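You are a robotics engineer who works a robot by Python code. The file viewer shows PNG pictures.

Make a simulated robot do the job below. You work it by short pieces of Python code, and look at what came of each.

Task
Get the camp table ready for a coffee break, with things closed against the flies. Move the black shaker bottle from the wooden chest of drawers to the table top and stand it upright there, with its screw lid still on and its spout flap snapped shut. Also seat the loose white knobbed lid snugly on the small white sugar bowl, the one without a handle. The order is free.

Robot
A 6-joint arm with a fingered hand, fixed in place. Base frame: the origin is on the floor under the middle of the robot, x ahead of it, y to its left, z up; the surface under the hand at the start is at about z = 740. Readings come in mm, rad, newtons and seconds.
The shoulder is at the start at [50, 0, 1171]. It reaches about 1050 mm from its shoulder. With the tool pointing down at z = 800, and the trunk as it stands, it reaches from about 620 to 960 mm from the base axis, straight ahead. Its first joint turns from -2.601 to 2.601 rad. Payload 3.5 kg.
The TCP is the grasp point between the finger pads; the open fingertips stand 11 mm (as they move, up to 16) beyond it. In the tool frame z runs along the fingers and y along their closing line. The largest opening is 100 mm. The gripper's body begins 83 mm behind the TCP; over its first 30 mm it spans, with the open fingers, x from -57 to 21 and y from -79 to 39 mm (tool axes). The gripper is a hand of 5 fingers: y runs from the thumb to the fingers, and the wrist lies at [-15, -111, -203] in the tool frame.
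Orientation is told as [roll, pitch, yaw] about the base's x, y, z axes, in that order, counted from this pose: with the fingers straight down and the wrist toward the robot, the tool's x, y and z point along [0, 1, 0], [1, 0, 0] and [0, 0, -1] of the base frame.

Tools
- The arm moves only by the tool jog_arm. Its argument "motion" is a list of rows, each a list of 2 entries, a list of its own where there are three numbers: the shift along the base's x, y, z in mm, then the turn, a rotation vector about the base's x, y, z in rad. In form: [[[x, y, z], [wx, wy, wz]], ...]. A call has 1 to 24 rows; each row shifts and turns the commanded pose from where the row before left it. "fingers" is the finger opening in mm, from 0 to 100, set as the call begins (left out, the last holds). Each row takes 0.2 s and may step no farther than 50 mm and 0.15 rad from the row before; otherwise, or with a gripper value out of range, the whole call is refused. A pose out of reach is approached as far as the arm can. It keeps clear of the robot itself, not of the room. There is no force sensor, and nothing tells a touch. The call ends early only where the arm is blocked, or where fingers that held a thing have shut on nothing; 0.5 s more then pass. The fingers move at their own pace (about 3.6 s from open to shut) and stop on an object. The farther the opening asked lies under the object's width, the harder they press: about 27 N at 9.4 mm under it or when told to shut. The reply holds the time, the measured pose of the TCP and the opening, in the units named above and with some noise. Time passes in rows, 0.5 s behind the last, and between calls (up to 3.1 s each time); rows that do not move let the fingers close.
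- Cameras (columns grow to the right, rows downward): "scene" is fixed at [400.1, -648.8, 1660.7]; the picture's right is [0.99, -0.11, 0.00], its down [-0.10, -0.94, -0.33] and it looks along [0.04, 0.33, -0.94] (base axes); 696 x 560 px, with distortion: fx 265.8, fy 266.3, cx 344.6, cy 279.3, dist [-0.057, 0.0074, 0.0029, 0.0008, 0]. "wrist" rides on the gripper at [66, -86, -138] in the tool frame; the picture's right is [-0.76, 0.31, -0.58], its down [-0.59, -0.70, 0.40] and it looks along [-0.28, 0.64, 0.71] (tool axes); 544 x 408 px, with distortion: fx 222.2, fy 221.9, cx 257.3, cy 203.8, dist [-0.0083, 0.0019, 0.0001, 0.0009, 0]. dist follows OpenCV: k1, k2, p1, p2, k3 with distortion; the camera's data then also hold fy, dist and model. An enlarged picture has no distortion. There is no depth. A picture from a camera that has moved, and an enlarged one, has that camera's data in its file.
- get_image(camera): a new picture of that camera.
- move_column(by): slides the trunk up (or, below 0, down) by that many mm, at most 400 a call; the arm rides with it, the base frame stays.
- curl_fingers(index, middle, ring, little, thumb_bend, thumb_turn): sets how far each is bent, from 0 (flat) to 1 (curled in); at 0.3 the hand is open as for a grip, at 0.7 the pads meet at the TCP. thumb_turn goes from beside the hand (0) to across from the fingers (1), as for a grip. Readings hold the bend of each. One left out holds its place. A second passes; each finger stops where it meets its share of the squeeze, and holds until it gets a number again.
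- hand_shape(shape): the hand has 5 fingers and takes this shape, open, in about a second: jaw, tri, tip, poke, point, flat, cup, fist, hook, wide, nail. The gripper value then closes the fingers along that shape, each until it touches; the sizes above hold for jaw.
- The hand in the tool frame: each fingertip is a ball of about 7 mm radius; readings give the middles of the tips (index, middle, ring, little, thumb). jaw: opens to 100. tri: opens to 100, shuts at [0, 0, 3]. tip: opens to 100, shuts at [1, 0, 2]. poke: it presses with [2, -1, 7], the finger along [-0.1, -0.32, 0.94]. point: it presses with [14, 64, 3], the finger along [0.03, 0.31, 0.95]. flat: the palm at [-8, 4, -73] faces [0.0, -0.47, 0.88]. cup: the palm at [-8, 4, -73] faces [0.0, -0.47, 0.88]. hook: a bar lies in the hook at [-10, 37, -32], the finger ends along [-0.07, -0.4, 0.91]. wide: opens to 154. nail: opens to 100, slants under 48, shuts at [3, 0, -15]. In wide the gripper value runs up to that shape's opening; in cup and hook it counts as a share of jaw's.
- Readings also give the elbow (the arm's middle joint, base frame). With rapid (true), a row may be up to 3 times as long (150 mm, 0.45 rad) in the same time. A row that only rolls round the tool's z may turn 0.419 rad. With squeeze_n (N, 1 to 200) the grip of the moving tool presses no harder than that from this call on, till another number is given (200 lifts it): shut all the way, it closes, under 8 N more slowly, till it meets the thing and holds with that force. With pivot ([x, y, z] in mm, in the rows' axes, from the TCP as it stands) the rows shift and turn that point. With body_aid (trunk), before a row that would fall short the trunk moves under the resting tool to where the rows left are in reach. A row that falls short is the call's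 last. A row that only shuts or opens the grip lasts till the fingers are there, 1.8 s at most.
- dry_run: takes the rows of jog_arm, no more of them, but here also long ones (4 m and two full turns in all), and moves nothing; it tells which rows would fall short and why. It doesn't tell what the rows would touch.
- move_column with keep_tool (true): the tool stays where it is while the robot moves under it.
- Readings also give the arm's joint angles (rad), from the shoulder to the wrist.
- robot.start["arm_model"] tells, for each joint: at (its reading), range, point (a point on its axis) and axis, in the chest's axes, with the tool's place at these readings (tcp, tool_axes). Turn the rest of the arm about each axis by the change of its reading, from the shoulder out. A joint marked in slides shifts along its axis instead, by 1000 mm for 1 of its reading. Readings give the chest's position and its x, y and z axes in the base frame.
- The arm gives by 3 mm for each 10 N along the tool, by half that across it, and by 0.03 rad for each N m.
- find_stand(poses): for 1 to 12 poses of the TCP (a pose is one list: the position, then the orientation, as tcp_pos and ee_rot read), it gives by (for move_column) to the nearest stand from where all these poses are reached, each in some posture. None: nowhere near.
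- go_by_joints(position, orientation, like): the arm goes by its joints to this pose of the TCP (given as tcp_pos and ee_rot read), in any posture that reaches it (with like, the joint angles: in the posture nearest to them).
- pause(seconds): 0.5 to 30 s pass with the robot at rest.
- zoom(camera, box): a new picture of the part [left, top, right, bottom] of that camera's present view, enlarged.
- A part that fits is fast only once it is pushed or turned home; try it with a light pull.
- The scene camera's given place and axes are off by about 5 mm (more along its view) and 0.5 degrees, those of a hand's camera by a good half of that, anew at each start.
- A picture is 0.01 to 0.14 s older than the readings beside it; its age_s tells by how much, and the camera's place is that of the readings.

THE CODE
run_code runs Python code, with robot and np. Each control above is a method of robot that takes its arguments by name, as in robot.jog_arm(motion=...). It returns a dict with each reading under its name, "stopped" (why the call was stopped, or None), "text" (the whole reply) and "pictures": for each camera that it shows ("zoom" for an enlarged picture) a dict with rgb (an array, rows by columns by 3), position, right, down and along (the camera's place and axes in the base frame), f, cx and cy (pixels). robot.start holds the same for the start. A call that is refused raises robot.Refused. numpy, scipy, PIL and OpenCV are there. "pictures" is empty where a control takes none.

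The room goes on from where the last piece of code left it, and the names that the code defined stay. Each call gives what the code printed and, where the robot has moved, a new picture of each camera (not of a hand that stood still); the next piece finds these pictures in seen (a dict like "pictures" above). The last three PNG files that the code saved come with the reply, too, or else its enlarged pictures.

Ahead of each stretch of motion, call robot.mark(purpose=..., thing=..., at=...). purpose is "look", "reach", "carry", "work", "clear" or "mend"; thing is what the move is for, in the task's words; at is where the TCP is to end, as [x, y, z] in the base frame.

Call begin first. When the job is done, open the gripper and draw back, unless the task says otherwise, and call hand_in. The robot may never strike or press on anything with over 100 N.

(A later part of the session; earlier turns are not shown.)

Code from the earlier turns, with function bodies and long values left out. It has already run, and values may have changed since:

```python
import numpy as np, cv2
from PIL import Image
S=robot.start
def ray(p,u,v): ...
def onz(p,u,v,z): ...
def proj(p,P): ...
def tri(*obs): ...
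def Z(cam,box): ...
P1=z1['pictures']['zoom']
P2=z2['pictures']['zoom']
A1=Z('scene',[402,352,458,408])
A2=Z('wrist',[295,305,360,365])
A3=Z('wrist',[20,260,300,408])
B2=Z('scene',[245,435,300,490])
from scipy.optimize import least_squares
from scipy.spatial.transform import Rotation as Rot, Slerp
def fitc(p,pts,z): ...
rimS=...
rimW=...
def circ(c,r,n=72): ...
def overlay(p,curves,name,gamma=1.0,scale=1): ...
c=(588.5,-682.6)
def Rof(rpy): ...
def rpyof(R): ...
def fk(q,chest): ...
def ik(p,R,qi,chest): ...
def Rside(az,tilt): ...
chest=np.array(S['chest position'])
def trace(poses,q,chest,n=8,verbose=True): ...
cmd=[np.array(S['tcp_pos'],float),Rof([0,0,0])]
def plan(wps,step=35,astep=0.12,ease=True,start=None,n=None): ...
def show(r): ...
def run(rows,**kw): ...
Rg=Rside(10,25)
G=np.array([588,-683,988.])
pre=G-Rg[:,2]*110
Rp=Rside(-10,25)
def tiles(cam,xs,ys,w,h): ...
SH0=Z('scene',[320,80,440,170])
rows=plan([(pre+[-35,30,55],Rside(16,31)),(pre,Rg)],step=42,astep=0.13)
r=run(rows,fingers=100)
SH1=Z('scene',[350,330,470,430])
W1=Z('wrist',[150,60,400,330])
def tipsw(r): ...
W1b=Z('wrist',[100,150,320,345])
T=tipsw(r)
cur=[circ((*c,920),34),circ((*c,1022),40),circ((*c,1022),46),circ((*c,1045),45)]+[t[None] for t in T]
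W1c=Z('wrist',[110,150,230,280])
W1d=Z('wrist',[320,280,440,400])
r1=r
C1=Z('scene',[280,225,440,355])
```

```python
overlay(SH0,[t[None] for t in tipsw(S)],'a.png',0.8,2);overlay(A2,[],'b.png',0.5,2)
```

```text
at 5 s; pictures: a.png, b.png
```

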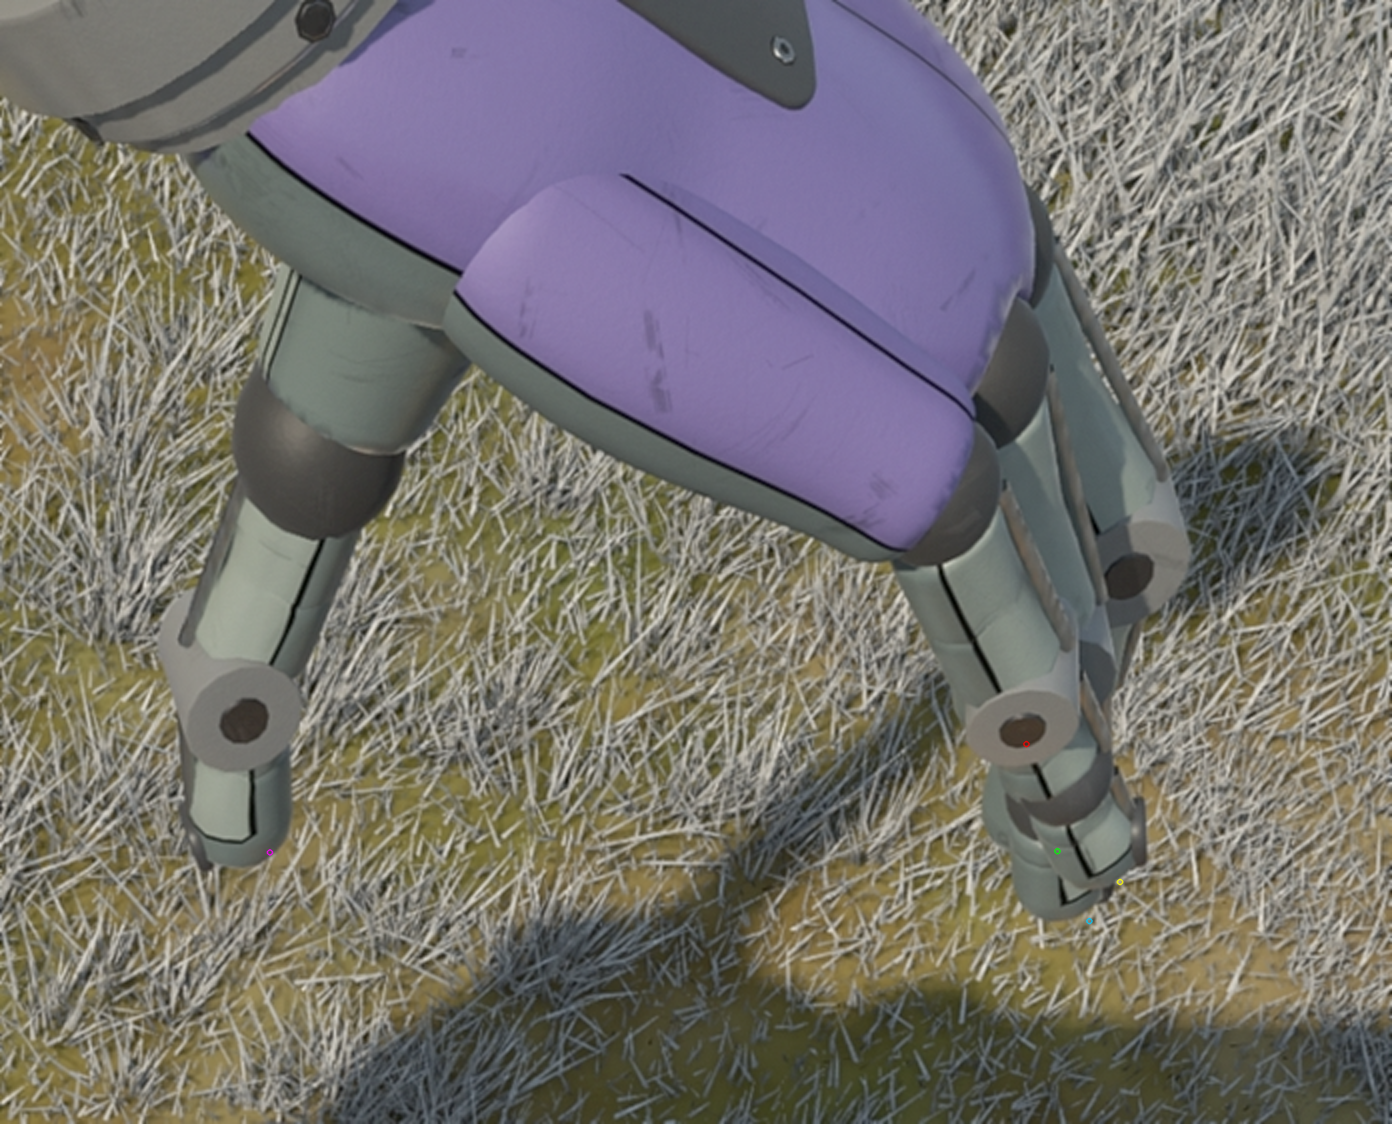

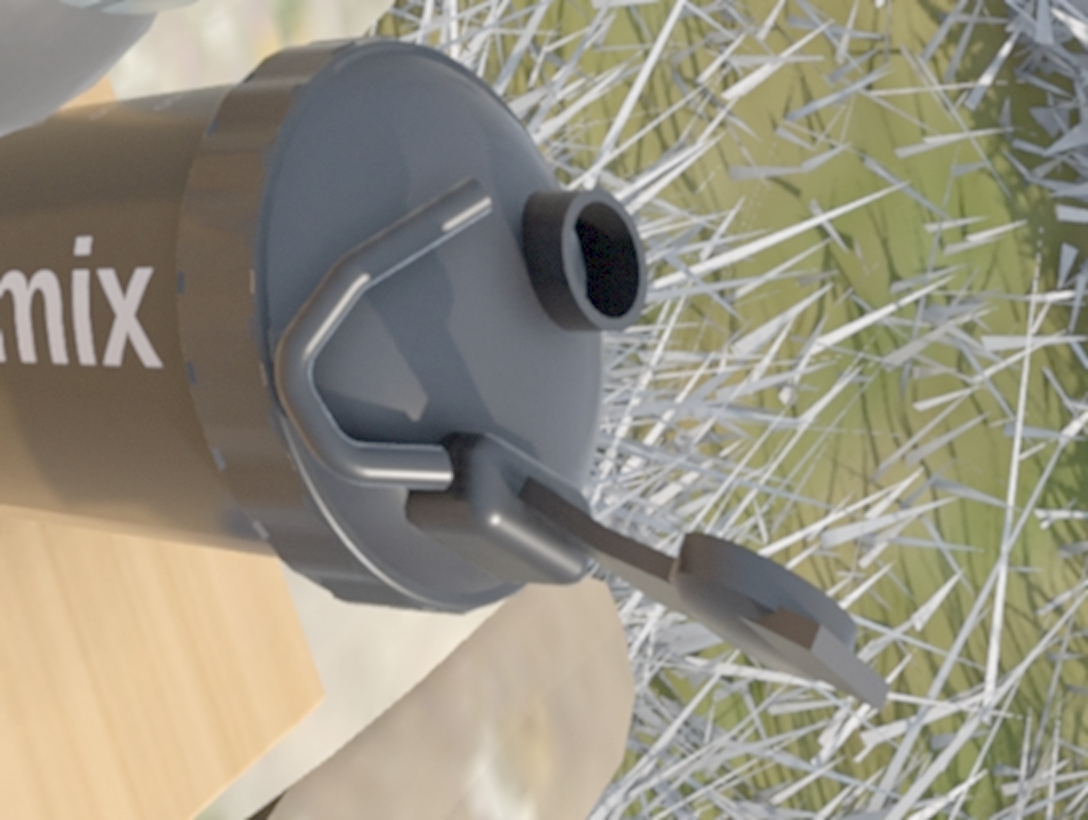

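```python
def h(p,u,v): return (p,(u+.5)/2-.5,(v+.5)/2-.5)
T0=tipsw(S);T1=tipsw(r1)
known=[(T0[4],h(SH0,240,816)),(T0[2],h(SH0,1059,873)),(T0[3],h(SH0,1090,840)),(T1[4],h(SH1,352,380)),(T1[0],h(SH1,543,979)),
 (T1[0],h(W1b,787,178)),(T1[1],h(W1b,833,223)),(T1[2],h(W1b,895,257))]
obs={'backc':[(P1,244,540),h(A2,325,695)],
'frontc':[(P2,524,161),h(A3,889,787)],
'farc':[h(C1,1205,297),h(A3,714,131)],
'pap1':[h(C1,457,123),h(A3,139,401)],'pap2':[h(C1,782,356),h(A3,478,299)],'pap3':[h(C1,425,793),h(A3,547,674)],
't_sp0':[h(C1,269,266),h(A3,94,611)],'red':[h(C1,397,1051),h(A3,652,761)],
't_sp1':[h(SH1,112,719),(W1d,279,261)],
'spout':[(A1,457,325),h(A2,606,260),h(W1c,445,425)],
'hook':[(A1,411,166),h(A2,483,193),h(W1c,316,560)],
'tabL':[(A1,217,277),h(A2,812,649),h(W1c,222,167)],'tabR':[(A1,219,368),h(A2,880,710),h(W1c,341,66)],
'tabL2':[(A1,238,278),h(A2,819,624),h(W1c,206,160)]}
def isscene(p): return abs(p['position'][2]-1660.7)<0.5
def key(p): return tuple((np.array(p['position'])/1).round(0))
cal=np.zeros(12)
def corr(p,x=None):
    x=cal if x is None else x
    a=x[:6] if isscene(p) else x[6:12]
    M=np.stack([p['right'],p['down'],p['along']],1)
    q=dict(p);q['position']=p['position']+M@a[:3];M2=M@Rot.from_rotvec(a[3:]).as_matrix()
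    q['right'],q['down'],q['along']=M2.T
    return q
def ba(verbose=True):
    global cal,PT
    names=list(obs);X0=np.concatenate([tri(*obs[n])[0] for n in names])
    def res1(P,o,x):
        oo,d=ray(corr(o[0],x),o[1],o[2]);v=P-oo;L=np.linalg.norm(v)
        return np.cross(d,v)/np.hypot(0.4,L*(0.0006 if isscene(o[0]) else 0.002))
    def f(x):
        out=[x[:3]/[4,4,7],x[3:6]/0.008,x[6:9]/3,x[9:12]/0.005]
        for P,o in known: out.append(res1(P,o,x)*0.6)
        for i,n in enumerate(names):
            P=x[13+3*i:16+3*i]
            for o in obs[n]: out.append(res1(P,o,x))
            if n.startswith('t_'): out.append([(P[2]-x[12])/0.2])
        return np.concatenate(out)
    r=least_squares(f,np.r_[cal,740,X0],x_scale=np.r_[[1,1,1,.002,.002,.002]*2,1,np.ones(len(X0))],loss='soft_l1')
    cal=r.x[:12];PT={n:r.x[13+3*i:16+3*i] for i,n in enumerate(names)}
    print('cal',cal.round(4),'table',r.x[12].round(1),'cost',r.cost)
    if verbose:
        for n in names: print(n,PT[n].round(1),[round(float(np.linalg.norm(res1(PT[n],o,cal))),1) for o in obs[n]])
        print([round(float(np.linalg.norm(res1(P,o,cal))),1) for P,o in known])
ba()
rimW1=[(x/2,y/2) for x,y in [(760,385),(797,430),(800,490),(760,580),(690,670),(600,750),(520,800)]]
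for z in (1030,1035,1040):
    print(z,fitc(corr(A1),rimS,z),fitc(corr(A2),rimW,z),fitc(corr(W1c),rimW1,z))
```

```text
cal [ 1.754  4.289  4.724  0.003  0.004  0.007 -0.389  2.588 -1.399 -0.001 -0.005  0.005] table 748.4 cost 10.84768651210063
backc [ 555.4 -800.3  911.7] [0.1, 0.3]
frontc [ 387.  -633.5  910.9] [0.0, 0.0]
farc [ 666.3 -351.4  914.9] [0.4, 0.9]
pap1 [ 411.1 -171.3  763.5] [0.1, 0.2]
pap2 [ 537.1 -296.1  762. ] [0.0, 0.0]
pap3 [ 369.3 -464.6  759.2] [0.1, 0.3]
t_sp0 [ 323.2 -223.4  748.3] [0.2, 0.4]
red [ 348.7 -561.4  746.5] [0.1, 0.4]
t_sp1 [ 437.  -722.5  748.4] [0.3, 0.5]
spout [ 600.9 -697.3 1063.9] [1.1, 1.0, 3.8]
hook [ 598.  -665.8 1065.3] [0.9, 0.4, 1.5]
tabL [ 536.5 -679.5 1124.9] [0.2, 0.3, 0.2]
tabR [ 533.6 -695.2 1125.5] [0.3, 0.3, 0.3]
tabL2 [ 540.3 -680.1 1125.7] [0.1, 0.2, 0.1]
[1.5, 2.3, 0.7, 0.9, 0.5, 0.8, 0.6, 0.7]
1030 (array([ 589.3, -685.9,   45.7]), np.float64(1.32)) (array([ 589. , -693.3,   45.6]), np.float64(1.9)) (array([ 597.7, -690.3,   46. ]), np.float64(0.47))
1035 (array([ 587.8, -685.7,   45.4]), np.float64(1.31)) (array([ 586.9, -688. ,   45.1]), np.float64(1.88)) (array([ 588.7, -687.8,   44.1]), np.float64(0.45))
1040 (array([ 586.3, -685.4,   45. ]), np.float64(1.3)) (array([ 584.8, -682.8,   44.6]), np.float64(1.86)) (array([ 579.7, -685.3,   42.3]), np.float64(0.43))
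at 5 s; pictures: none, as the robot has not moved
```

```python
G=np.array([587.0,-686.3,981.])
robot.mark(purpose='reach',thing='black shaker bottle',at=G.tolist())
r=run(plan([(G,Rg)],step=25))
ZERO=[[0,0,0],[0,0,0]]
SH2=Z('scene',[370,330,470,430])
r=run([ZERO,ZERO],fingers=0,squeeze_n=18)
SH3=Z('scene',[370,330,470,430]);r2=r
overlay(SH2,[],'a.png',0.7);overlay(SH3,[],'b.png',0.7)
```

```text
stopped None t 6.3 tcp [585.6, -685.4, 981.3] err [-1.4  0.9  0.3] rot err [-0.002  0.003 -0.002] open 100.0
 q [1.075, 1.405, 0.0, 0.222, 1.185, -0.562, -0.033] chest [0.7, -1.3, 1171.1] bend [0.3, 0.3, 0.3, 0.3, 0.3, 0.98]
 tips [[5.5, 54.6, 0.1], [-10.7, 57.2, 4.5], [-28.0, 57.5, 0.5], [-42.7, 53.1, -21.3], [0.2, -58.4, 3.5]]
stopped None t 8.6 tcp [585.8, -685.3, 981.7] err [-1.2  1.   0.7] rot err [-0.001  0.001 -0.002] open 72.8
 q [1.075, 1.405, 0.0, 0.222, 1.183, -0.564, -0.031] chest [0.6, -1.3, 1171.1] bend [0.37, 0.41, 0.42, 0.44, 0.42, 0.99]
 tips [[5.5, 47.6, 2.5], [-10.7, 43.1, 4.3], [-27.3, 42.0, 0.2], [-42.8, 40.8, -15.0], [0.1, -42.5, 3.7]]
at 9 s; pictures: scene, wrist, a.png, b.png
```

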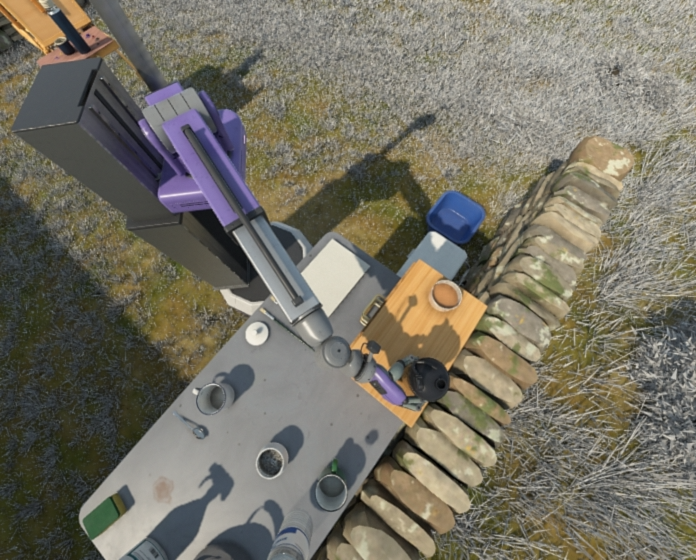

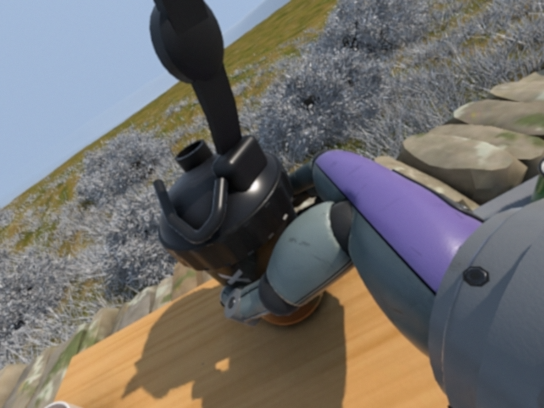

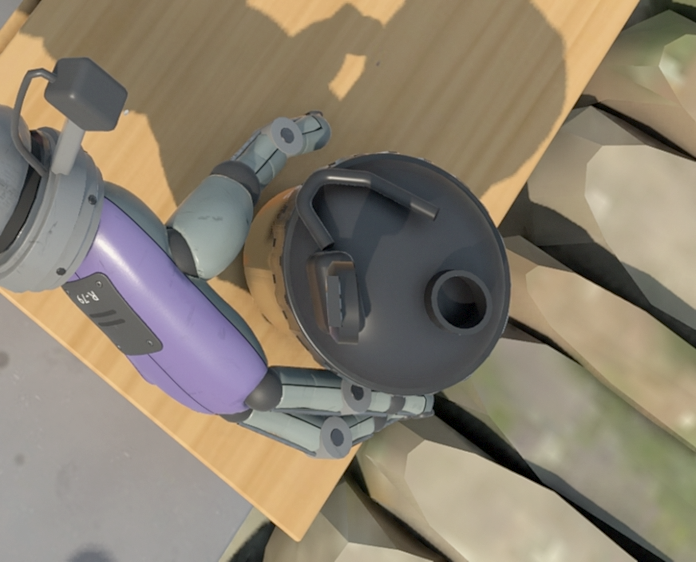

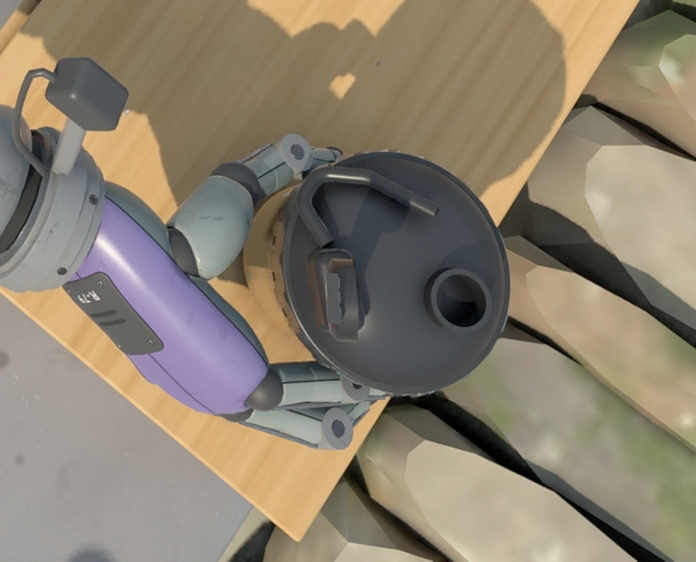

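```python
W2=Z('wrist',[110,0,340,335]);W2b=Z('wrist',[140,120,310,290]);W2f=seen['wrist']
PL=np.array([305,-730,981-912+744.])
robot.mark(purpose='carry',thing='black shaker bottle',at=PL.tolist())
rows=plan([(G+[-4,0,25],Rg),(G+[-50,-8,42],Rside(7,25)),((385,-718,1015),Rside(-4,25)),((318,-728,945),Rside(-9,25)),(PL+[0,0,28],Rp)],step=27)
print(len(rows))
r=run(rows);r3=r
W3b=Z('wrist',[140,120,310,290]);SH4=Z('scene',[250,340,390,460])
overlay(W2b,[],'a.png',0.6);overlay(W3b,[],'b.png',0.6);overlay(SH4,[],'c.png',0.8)
```

```text
18
stopped None t 12.5 tcp [306.2, -730.8, 841.7] err [ 1.2 -0.8  0.7] rot err [ 0.001  0.002 -0.003] open 72.1
 q [1.422, 1.164, 0.0, 0.166, 1.585, -0.517, -0.496] chest [0.1, -1.6, 1171.1] bend [0.38, 0.42, 0.43, 0.44, 0.42, 0.99]
 tips [[6.7, 46.9, 1.8], [-12.0, 42.9, 4.3], [-27.9, 40.9, 0.4], [-42.8, 40.8, -15.0], [0.1, -42.5, 3.7]]
at 13 s; pictures: scene, wrist, a.png, b.png, c.png
```

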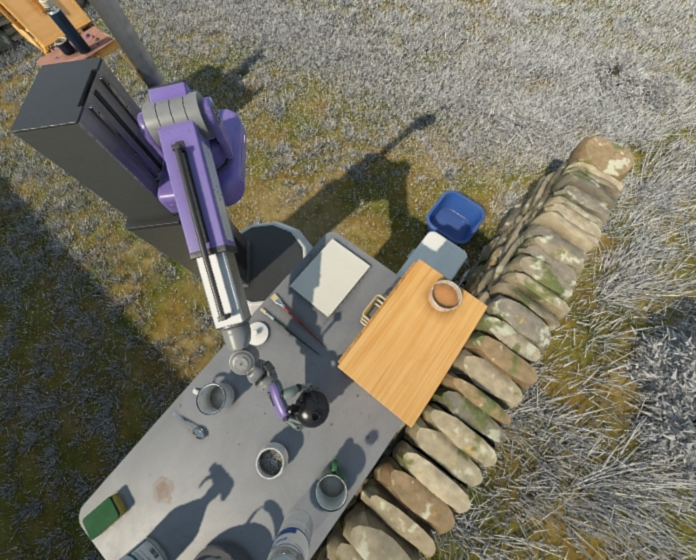

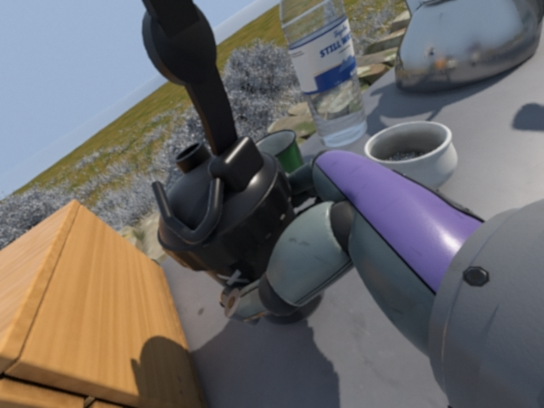

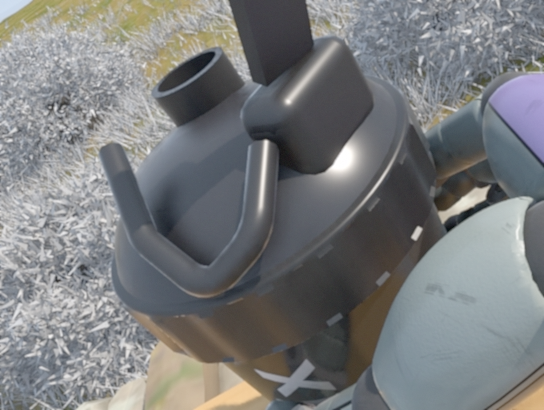

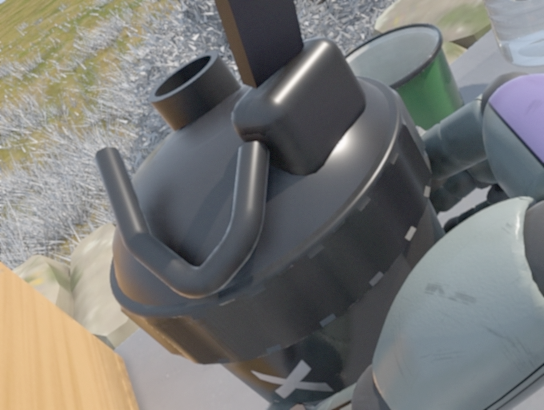

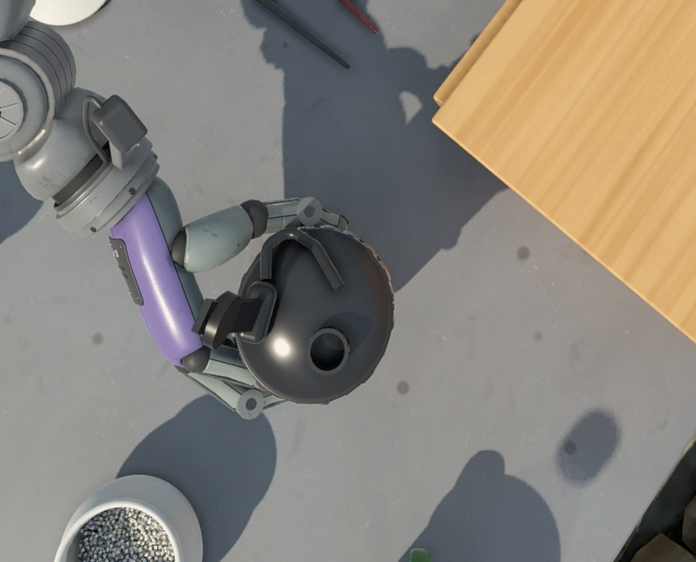

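```python
W3a=Z('wrist',[0,190,260,408]);W3c=Z('wrist',[350,105,470,200]);W3d=Z('wrist',[200,280,420,408]);W3e=Z('wrist',[110,0,340,335]);W3f=seen['wrist']
overlay(W3a,[],'a.png',0.7,2);overlay(W3c,[],'b.png',0.8,2);overlay(W3d,[],'c.png',0.7,2)
```

```text
at 13 s; pictures: a.png, b.png, c.png
```

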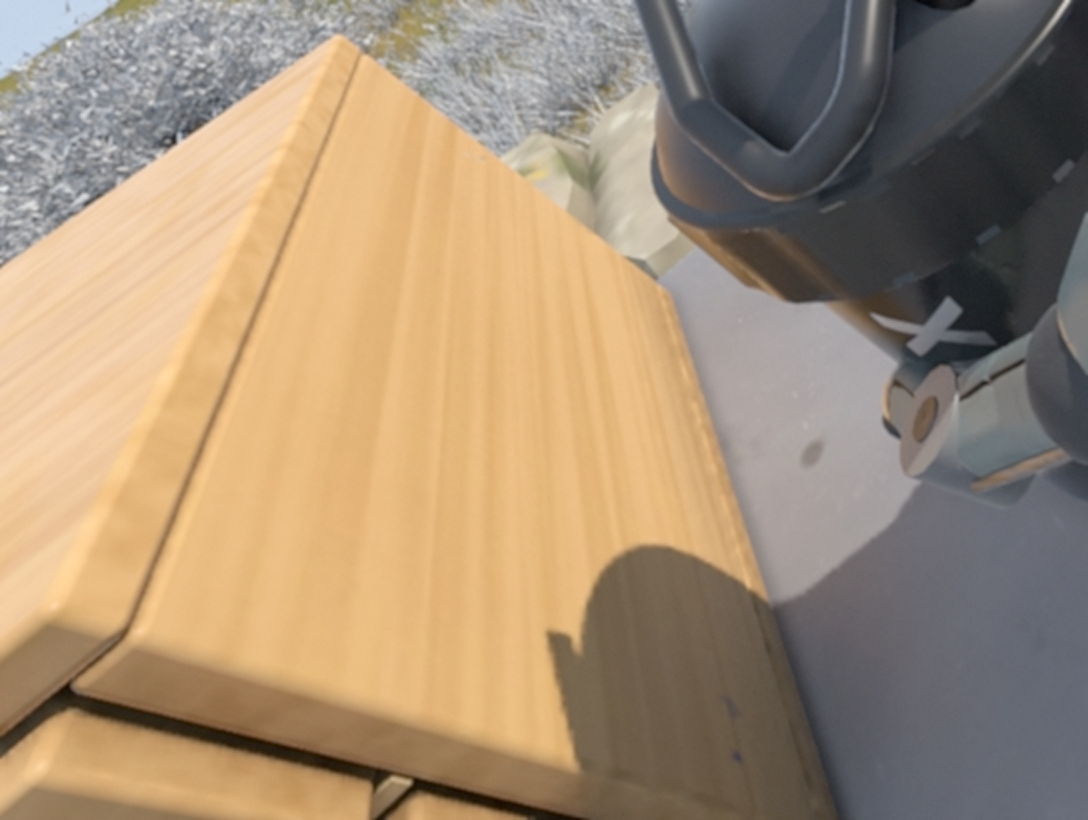

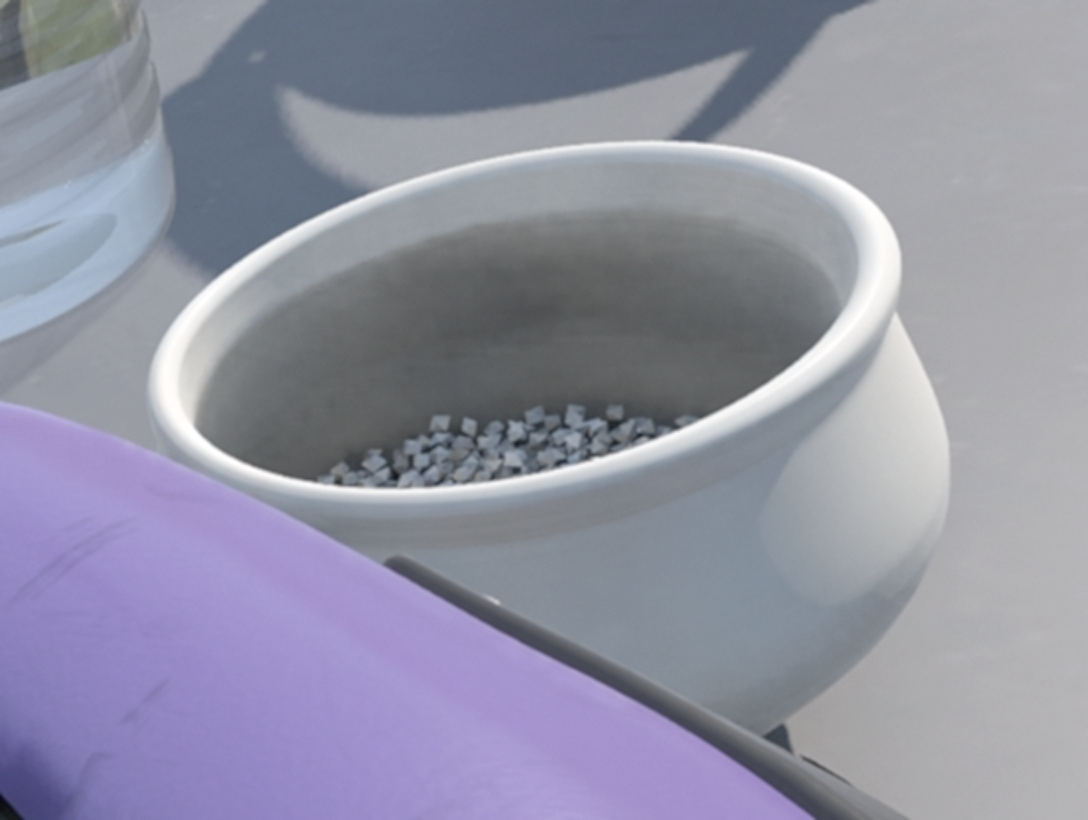

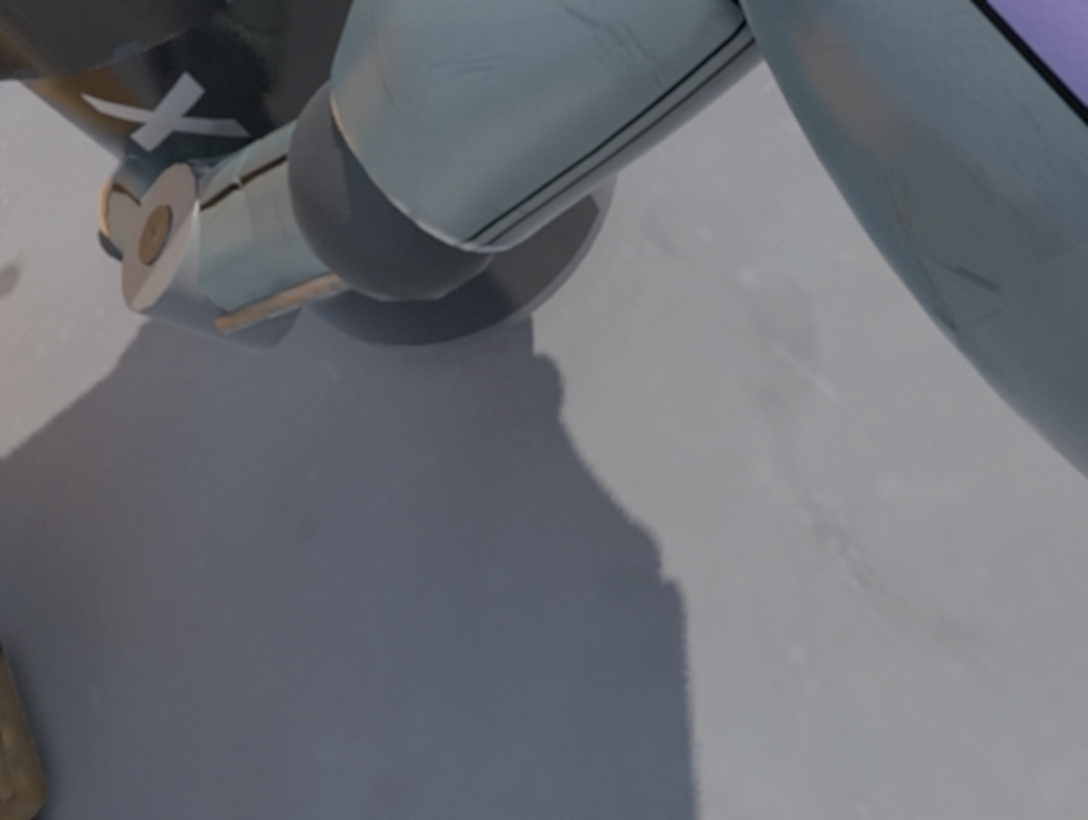

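```python
obs['backc'].append(h(W3a,337,33));obs['frontc'].append(h(W3a,48,615));obs['t_sp1'].append(h(W3a,812,454))
obs['spout']=[(A1,457,325),h(A2,606,260),(W2b,187,72)]
obs['hook'].append((W2b,110,146))
ba()
rimB_S=[(340,135),(416,173),(456,270),(416,380),(315,436),(234,400),(198,305),(244,185)]
rimB_W=[(x/2,y/2) for x,y in [(640,148),(780,165),(860,215),(880,265),(845,335),(740,415),(600,468),(450,496),(300,490),(200,450),(166,390),(205,310),(330,220),(480,168)]]
for z in (795,800,805,810,815): print(z,fitc(corr(B2),rimB_S,z),fitc(corr(W3c),rimB_W,z))
# in-hand shift of the bottle
def totool(r,P): return Rof(r['ee_rot']).T@(np.array(P)-r['tcp_pos'])
def toworld(r,P): return Rof(r['ee_rot'])@np.array(P)+r['tcp_pos']
for n,o in {'spout':[(SH4,329,351),(W3b,184,77)],'hook':[(SH4,339,285),(W3b,107,150)]}.items():
    print(n,toworld(r3,totool(r2,PT[n])).round(1),tri(*[(corr(p),u,v) for p,u,v in o]))
```

```text
cal [ 3.101  1.3    4.984 -0.003  0.002  0.007 -0.091  2.317 -2.35  -0.001 -0.006  0.003] table 741.0 cost 8.966181923048353
backc [ 555.1 -801.5  911.6] [0.4, 0.3, 0.7]
frontc [ 386.4 -634.2  910.4] [0.4, 0.3, 0.5]
farc [ 666.  -351.5  912. ] [0.4, 1.4]
pap1 [ 409.6 -170.6  757.5] [0.2, 0.5]
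pap2 [ 536.3 -296.3  757.2] [0.0, 0.1]
pap3 [ 368.  -465.8  756.7] [0.2, 0.4]
t_sp0 [ 321.1 -222.6  741. ] [0.2, 0.3]
red [ 347.3 -562.9  744.4] [0.2, 0.4]
t_sp1 [ 436.3 -724.9  741. ] [0.5, 1.5, 0.7]
spout [ 600.7 -697.6 1064.8] [0.5, 0.5, 0.6]
hook [ 597.9 -665.7 1065.6] [0.7, 0.4, 0.7, 0.2]
tabL [ 536.6 -679.3 1125.4] [0.1, 0.4, 0.1]
tabR [ 533.6 -694.9 1126.1] [0.3, 0.3, 0.4]
tabL2 [ 540.3 -679.8 1126.2] [0.1, 0.4, 0.1]
[2.0, 2.4, 0.8, 1.1, 1.2, 1.2, 0.5, 0.7]
795 (array([ 164.6, -871.5,   37.3]), np.float64(0.58)) (array([ 165. , -883.7,   39.2]), np.float64(0.68))
800 (array([ 166. , -870.2,   37.1]), np.float64(0.58)) (array([ 166.8, -876. ,   38. ]), np.float64(0.66))
805 (array([ 167.4, -868.9,   36.9]), np.float64(0.58)) (array([ 168.6, -868.2,   36.8]), np.float64(0.64))
810 (array([ 168.8, -867.6,   36.7]), np.float64(0.57)) (array([ 170.5, -860.5,   35.6]), np.float64(0.62))
815 (array([ 170.2, -866.3,   36.4]), np.float64(0.57)) (array([ 172.3, -852.7,   34.5]), np.float64(0.6))
spout [ 316.1 -747.7  924.8] (array([ 317.3, -746.7,  924.1]), [0.3, 0.3])
hook [ 324.3 -716.7  925.6] (array([ 325. , -715. ,  925.1]), [1.1, 1.1])
at 13 s; pictures: none, as the robot has not moved
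```

```python
PL=np.array([305,-730,810.3])
robot.mark(purpose='carry',thing='black shaker bottle',at=PL.tolist())
dz=PL[2]-cmd[0][2]
r=run([[[0,0,dz*k],[0,0,0]] for k in (0.3,0.3,0.22,0.12,0.06)]);r4=r
W4b=Z('wrist',[140,120,310,290]);W4d=Z('wrist',[200,280,420,408]);W4c=Z('wrist',[330,70,470,190]);W4a=Z('wrist',[0,150,260,408])
overlay(W4b,[],'a.png',0.6);overlay(W4d,[],'b.png',0.6)
```

```text
stopped None t 14.0 tcp [304.4, -731.0, 811.9] err [-0.6 -1.   1.6] rot err [ 0.001  0.002 -0.003] open 72.0
 q [1.424, 1.122, 0.0, 0.178, 1.655, -0.518, -0.579] chest [0.1, -1.5, 1171.1] bend [0.38, 0.41, 0.43, 0.44, 0.43, 1.0]
 tips [[6.7, 46.9, 1.8], [-11.4, 42.8, 4.1], [-27.9, 40.9, 0.4], [-42.8, 40.8, -15.0], [-1.4, -42.1, 2.4]]
at 14 s; pictures: scene, wrist, a.png, b.png
```

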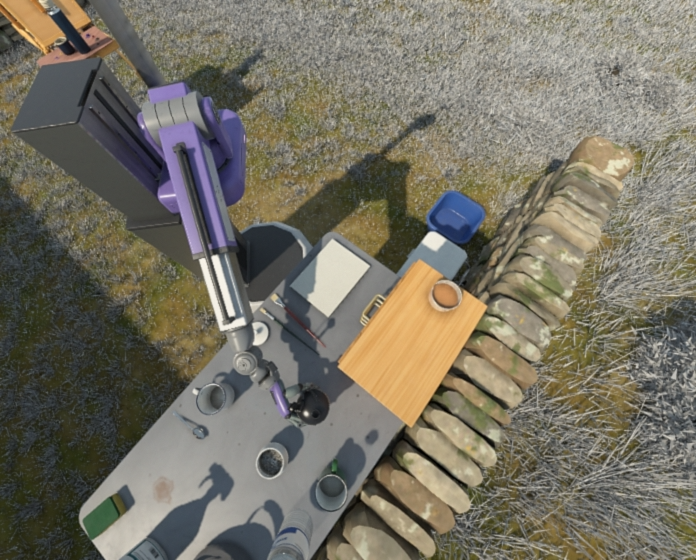

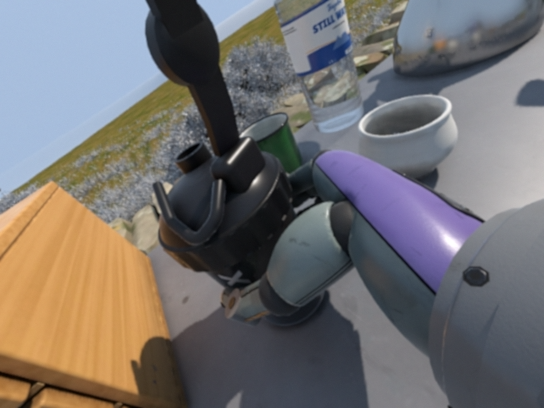

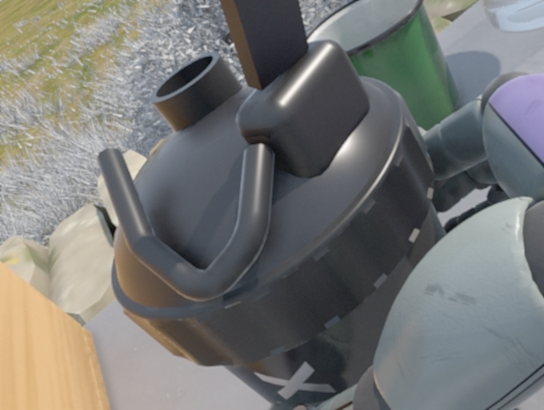

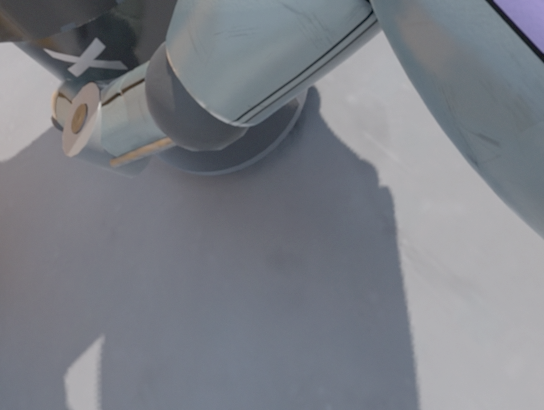

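```python
W4e=Z('wrist',[110,0,340,335]);SH5=Z('scene',[280,375,340,435])
def crop(p,box,s,g=0.6):
    im=(255*(p['rgb']/255.)**g).astype(np.uint8)[box[1]:box[3],box[0]:box[2]]
    return cv2.resize(im,None,fx=s,fy=s,interpolation=cv2.INTER_CUBIC)
Image.fromarray(np.hstack([crop(p,(290,320,430,410),4) for p in (W2,W4e)])).save('a.png')
overlay(SH5,[],'b.png',0.6);overlay(W4c,[],'c.png',0.8,2)
```

```text
at 14 s; pictures: a.png, b.png, c.png
```

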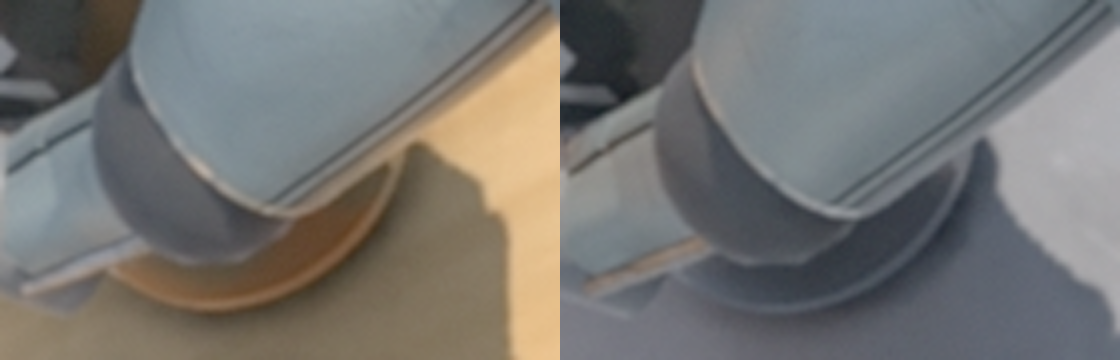

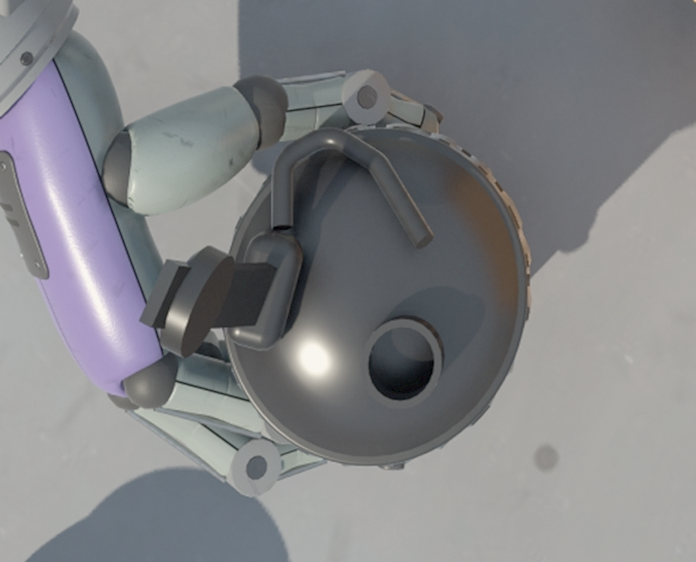

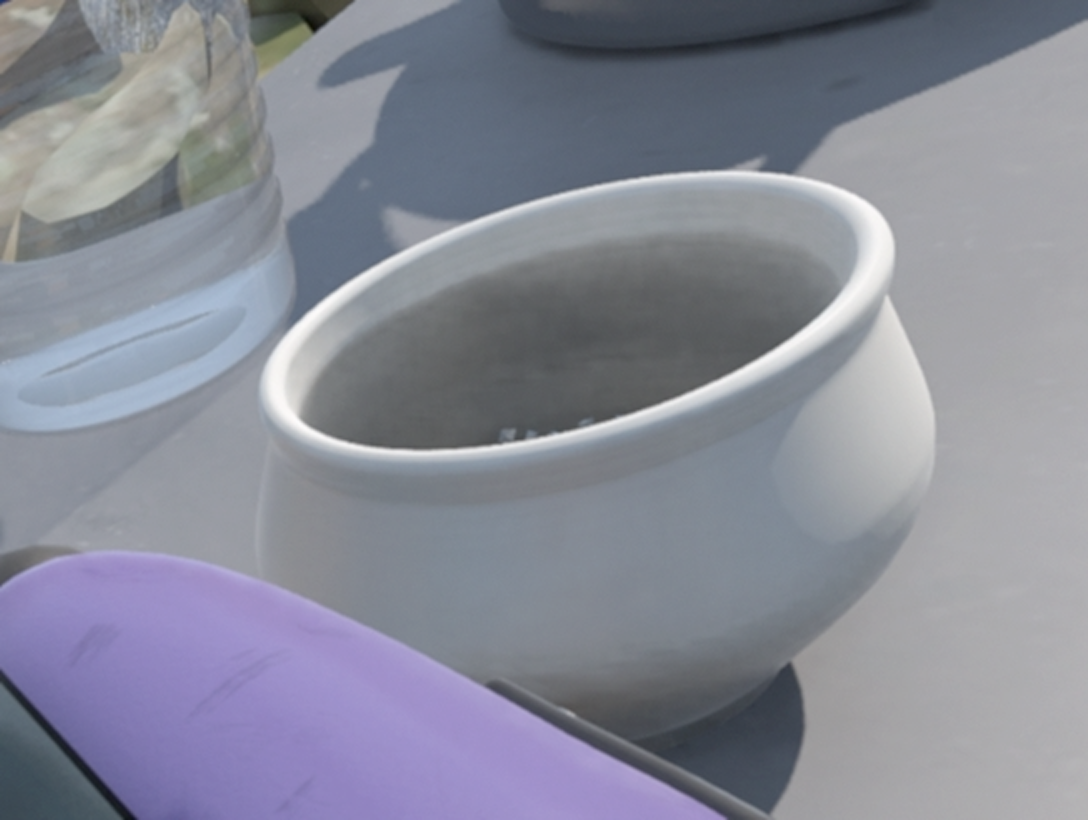

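```python
Rk=Rside(-10,90)
PK=np.array([222,-693,952.])
rows=plan([(PL-Rp[:,2]*60,Rp),((212,-708,885),Rside(-10,50)),(PK,Rk)],step=25,astep=0.12)
q=trace([(PL,Rp),(PL-Rp[:,2]*60,Rp),((212,-708,885),Rside(-10,50)),(PK,Rk),((315,-748,905),Rk)],np.array(r['joint angles']),chest,n=2)
robot.mark(purpose='clear',thing='black shaker bottle',at=PK.tolist())
r=run([ZERO],fingers=100)
SH6=Z('scene',[280,375,340,435]);W6b=Z('wrist',[140,120,310,290]);W6e=Z('wrist',[110,0,340,335]);r6=r
assert r['opening']>95
r=run(rows);r7=r
SH7=Z('scene',[280,375,340,435])
overlay(SH6,[],'a.png',0.6);overlay(W6b,[],'b.png',0.6);overlay(SH7,[],'c.png',0.6)
```

```text
[ 278. -725.  823.] [ 1.47  1.13  0.    0.17  1.62 -0.56 -0.56] True [ 110. -583.  895.] 0.0
[ 251. -721.  836.] [ 1.51  1.14  0.    0.16  1.58 -0.6  -0.53] True [  83. -578.  908.] 0.0
[ 232. -714.  860.] [ 1.51  1.24  0.    0.13  1.14 -0.55 -0.24] True [  84. -575.  972.] 0.44
[ 212. -708.  885.] [ 1.5   1.33  0.    0.11  0.69 -0.59  0.05] True [  92. -574. 1031.] 0.44
[ 217. -700.  918.] [ 1.39  1.46  0.    0.11  0.07 -0.74  0.44] True [ 154. -576. 1104.] 0.7
[ 222. -693.  952.] [ 1.28  1.54  0.    0.13 -0.33 -0.98  0.58] True [ 227. -581. 1155.] 0.7
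[ 268. -720.  928.] [ 1.22  1.51  0.    0.17 -0.38 -0.97  0.65] True [ 273. -608. 1131.] 0.0
[ 315. -748.  905.] [ 1.17  1.48  0.    0.21 -0.41 -0.96  0.72] True [ 320. -636. 1108.] 0.0
stopped None t 15.4 tcp [304.0, -730.7, 811.9] err [-1.  -0.7  1.6] rot err [ 0.001  0.002 -0.003] open 100.0
 q [1.424, 1.122, 0.0, 0.178, 1.655, -0.518, -0.579] chest [-0.0, -1.3, 1171.2] bend [0.29, 0.3, 0.31, 0.3, 0.28, 0.98]
 tips [[5.7, 56.7, 0.3], [-11.6, 56.3, 3.6], [-26.8, 56.6, 1.7], [-42.7, 52.6, -21.3], [-0.4, -57.5, 3.6]]
stopped None t 18.6 tcp [221.6, -693.6, 955.0] err [-0.4 -0.6  3. ] rot err [-0.003  0.001 -0.002] open 100.0
 q [1.276, 1.55, 0.0, 0.126, -0.335, -0.981, 0.578] chest [0.2, -1.2, 1171.1] bend [0.3, 0.3, 0.3, 0.3, 0.27, 0.98]
 tips [[5.7, 56.7, 0.3], [-11.6, 56.3, 3.6], [-27.8, 56.7, 1.2], [-42.7, 52.6, -21.3], [-0.4, -57.5, 3.6]]
at 19 s; pictures: scene, wrist, a.png, b.png, c.png
```

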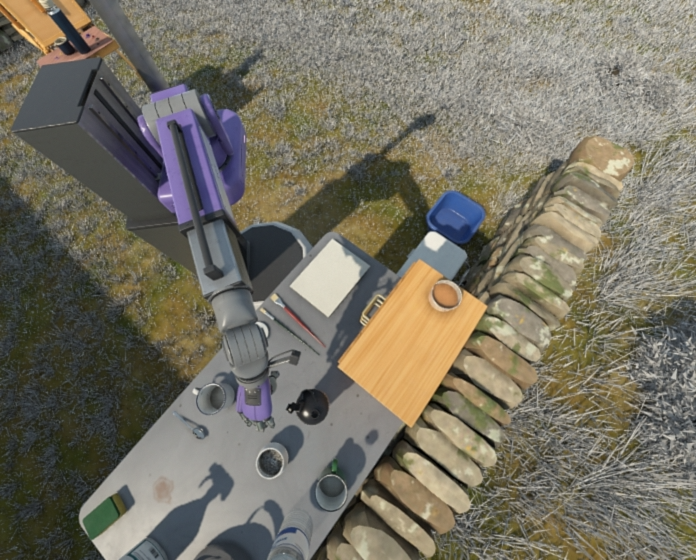

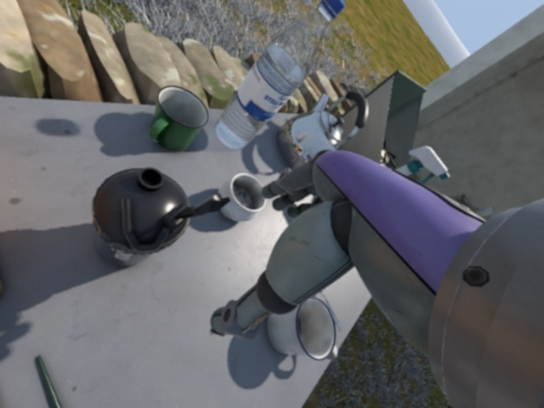

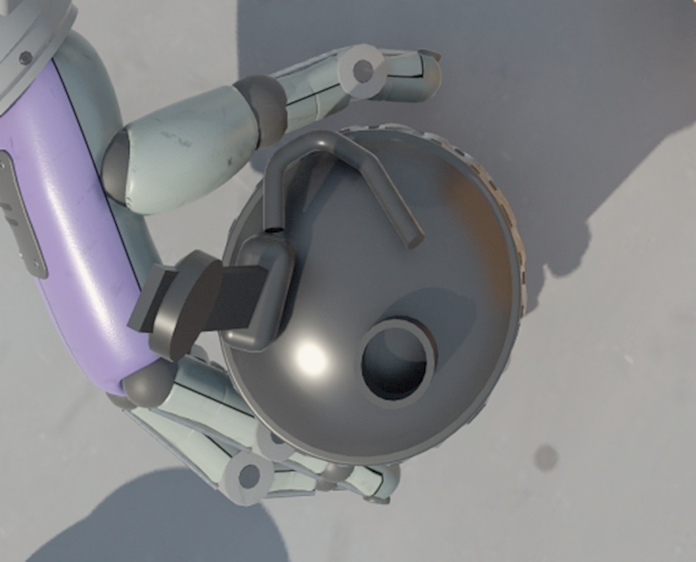

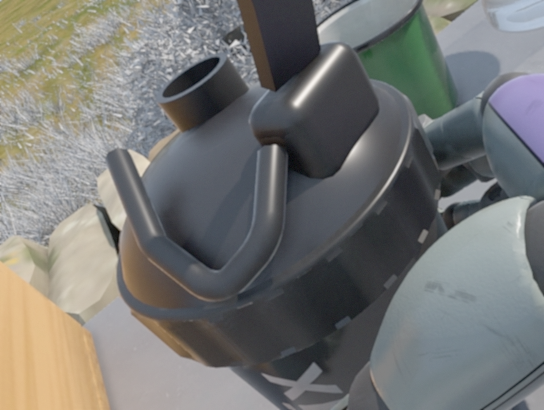

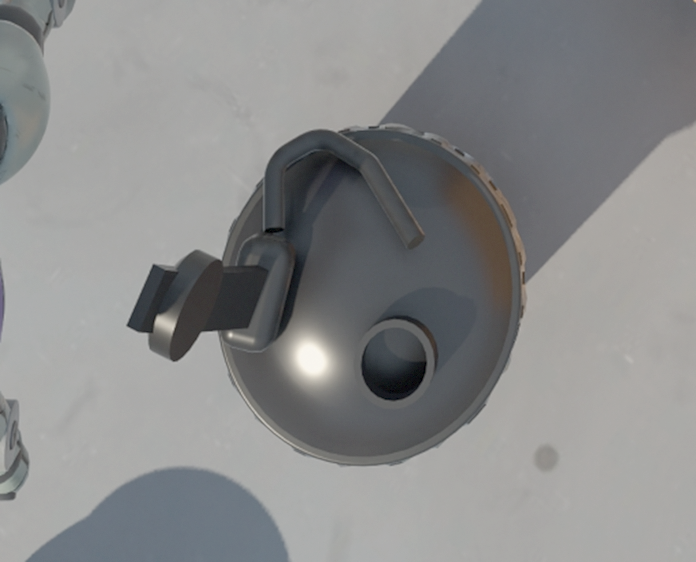

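```python
robot.mark(purpose='reach',thing='spout flap',at=[250,-710,950])
r=robot.hand_shape(shape='poke');show(r);r8=r
W8=Z('wrist',[85,155,235,275]);W8c=Z('wrist',[205,160,285,230]);W8a=Z('wrist',[0,90,130,230]);W8g=Z('wrist',[0,270,220,408])
SH8=Z('scene',[225,360,345,450])
overlay(W8,[],'a.png',0.55,2);overlay(SH8,[t[None] for t in tipsw(r)],'b.png',0.7,1);overlay(W8a,[],'c.png',1,1)
```

```text
stopped None t 20.2 tcp [221.5, -693.7, 955.0] err [-0.5 -0.7  3. ] rot err [-0.004 -0.001 -0.002] open 0.1
 q [1.276, 1.55, 0.0, 0.126, -0.335, -0.979, 0.576] chest [0.2, -1.2, 1171.1] bend [0.71, 0.86, 0.91, 0.9, 1.0, 0.9]
 tips [[3.1, 5.6, 1.3], [-9.6, -9.2, -24.4], [-24.2, -15.0, -36.7], [-36.0, -12.9, -40.9], [12.5, 0.4, -35.6]]
at 20 s; pictures: scene, wrist, a.png, b.png, c.png
```

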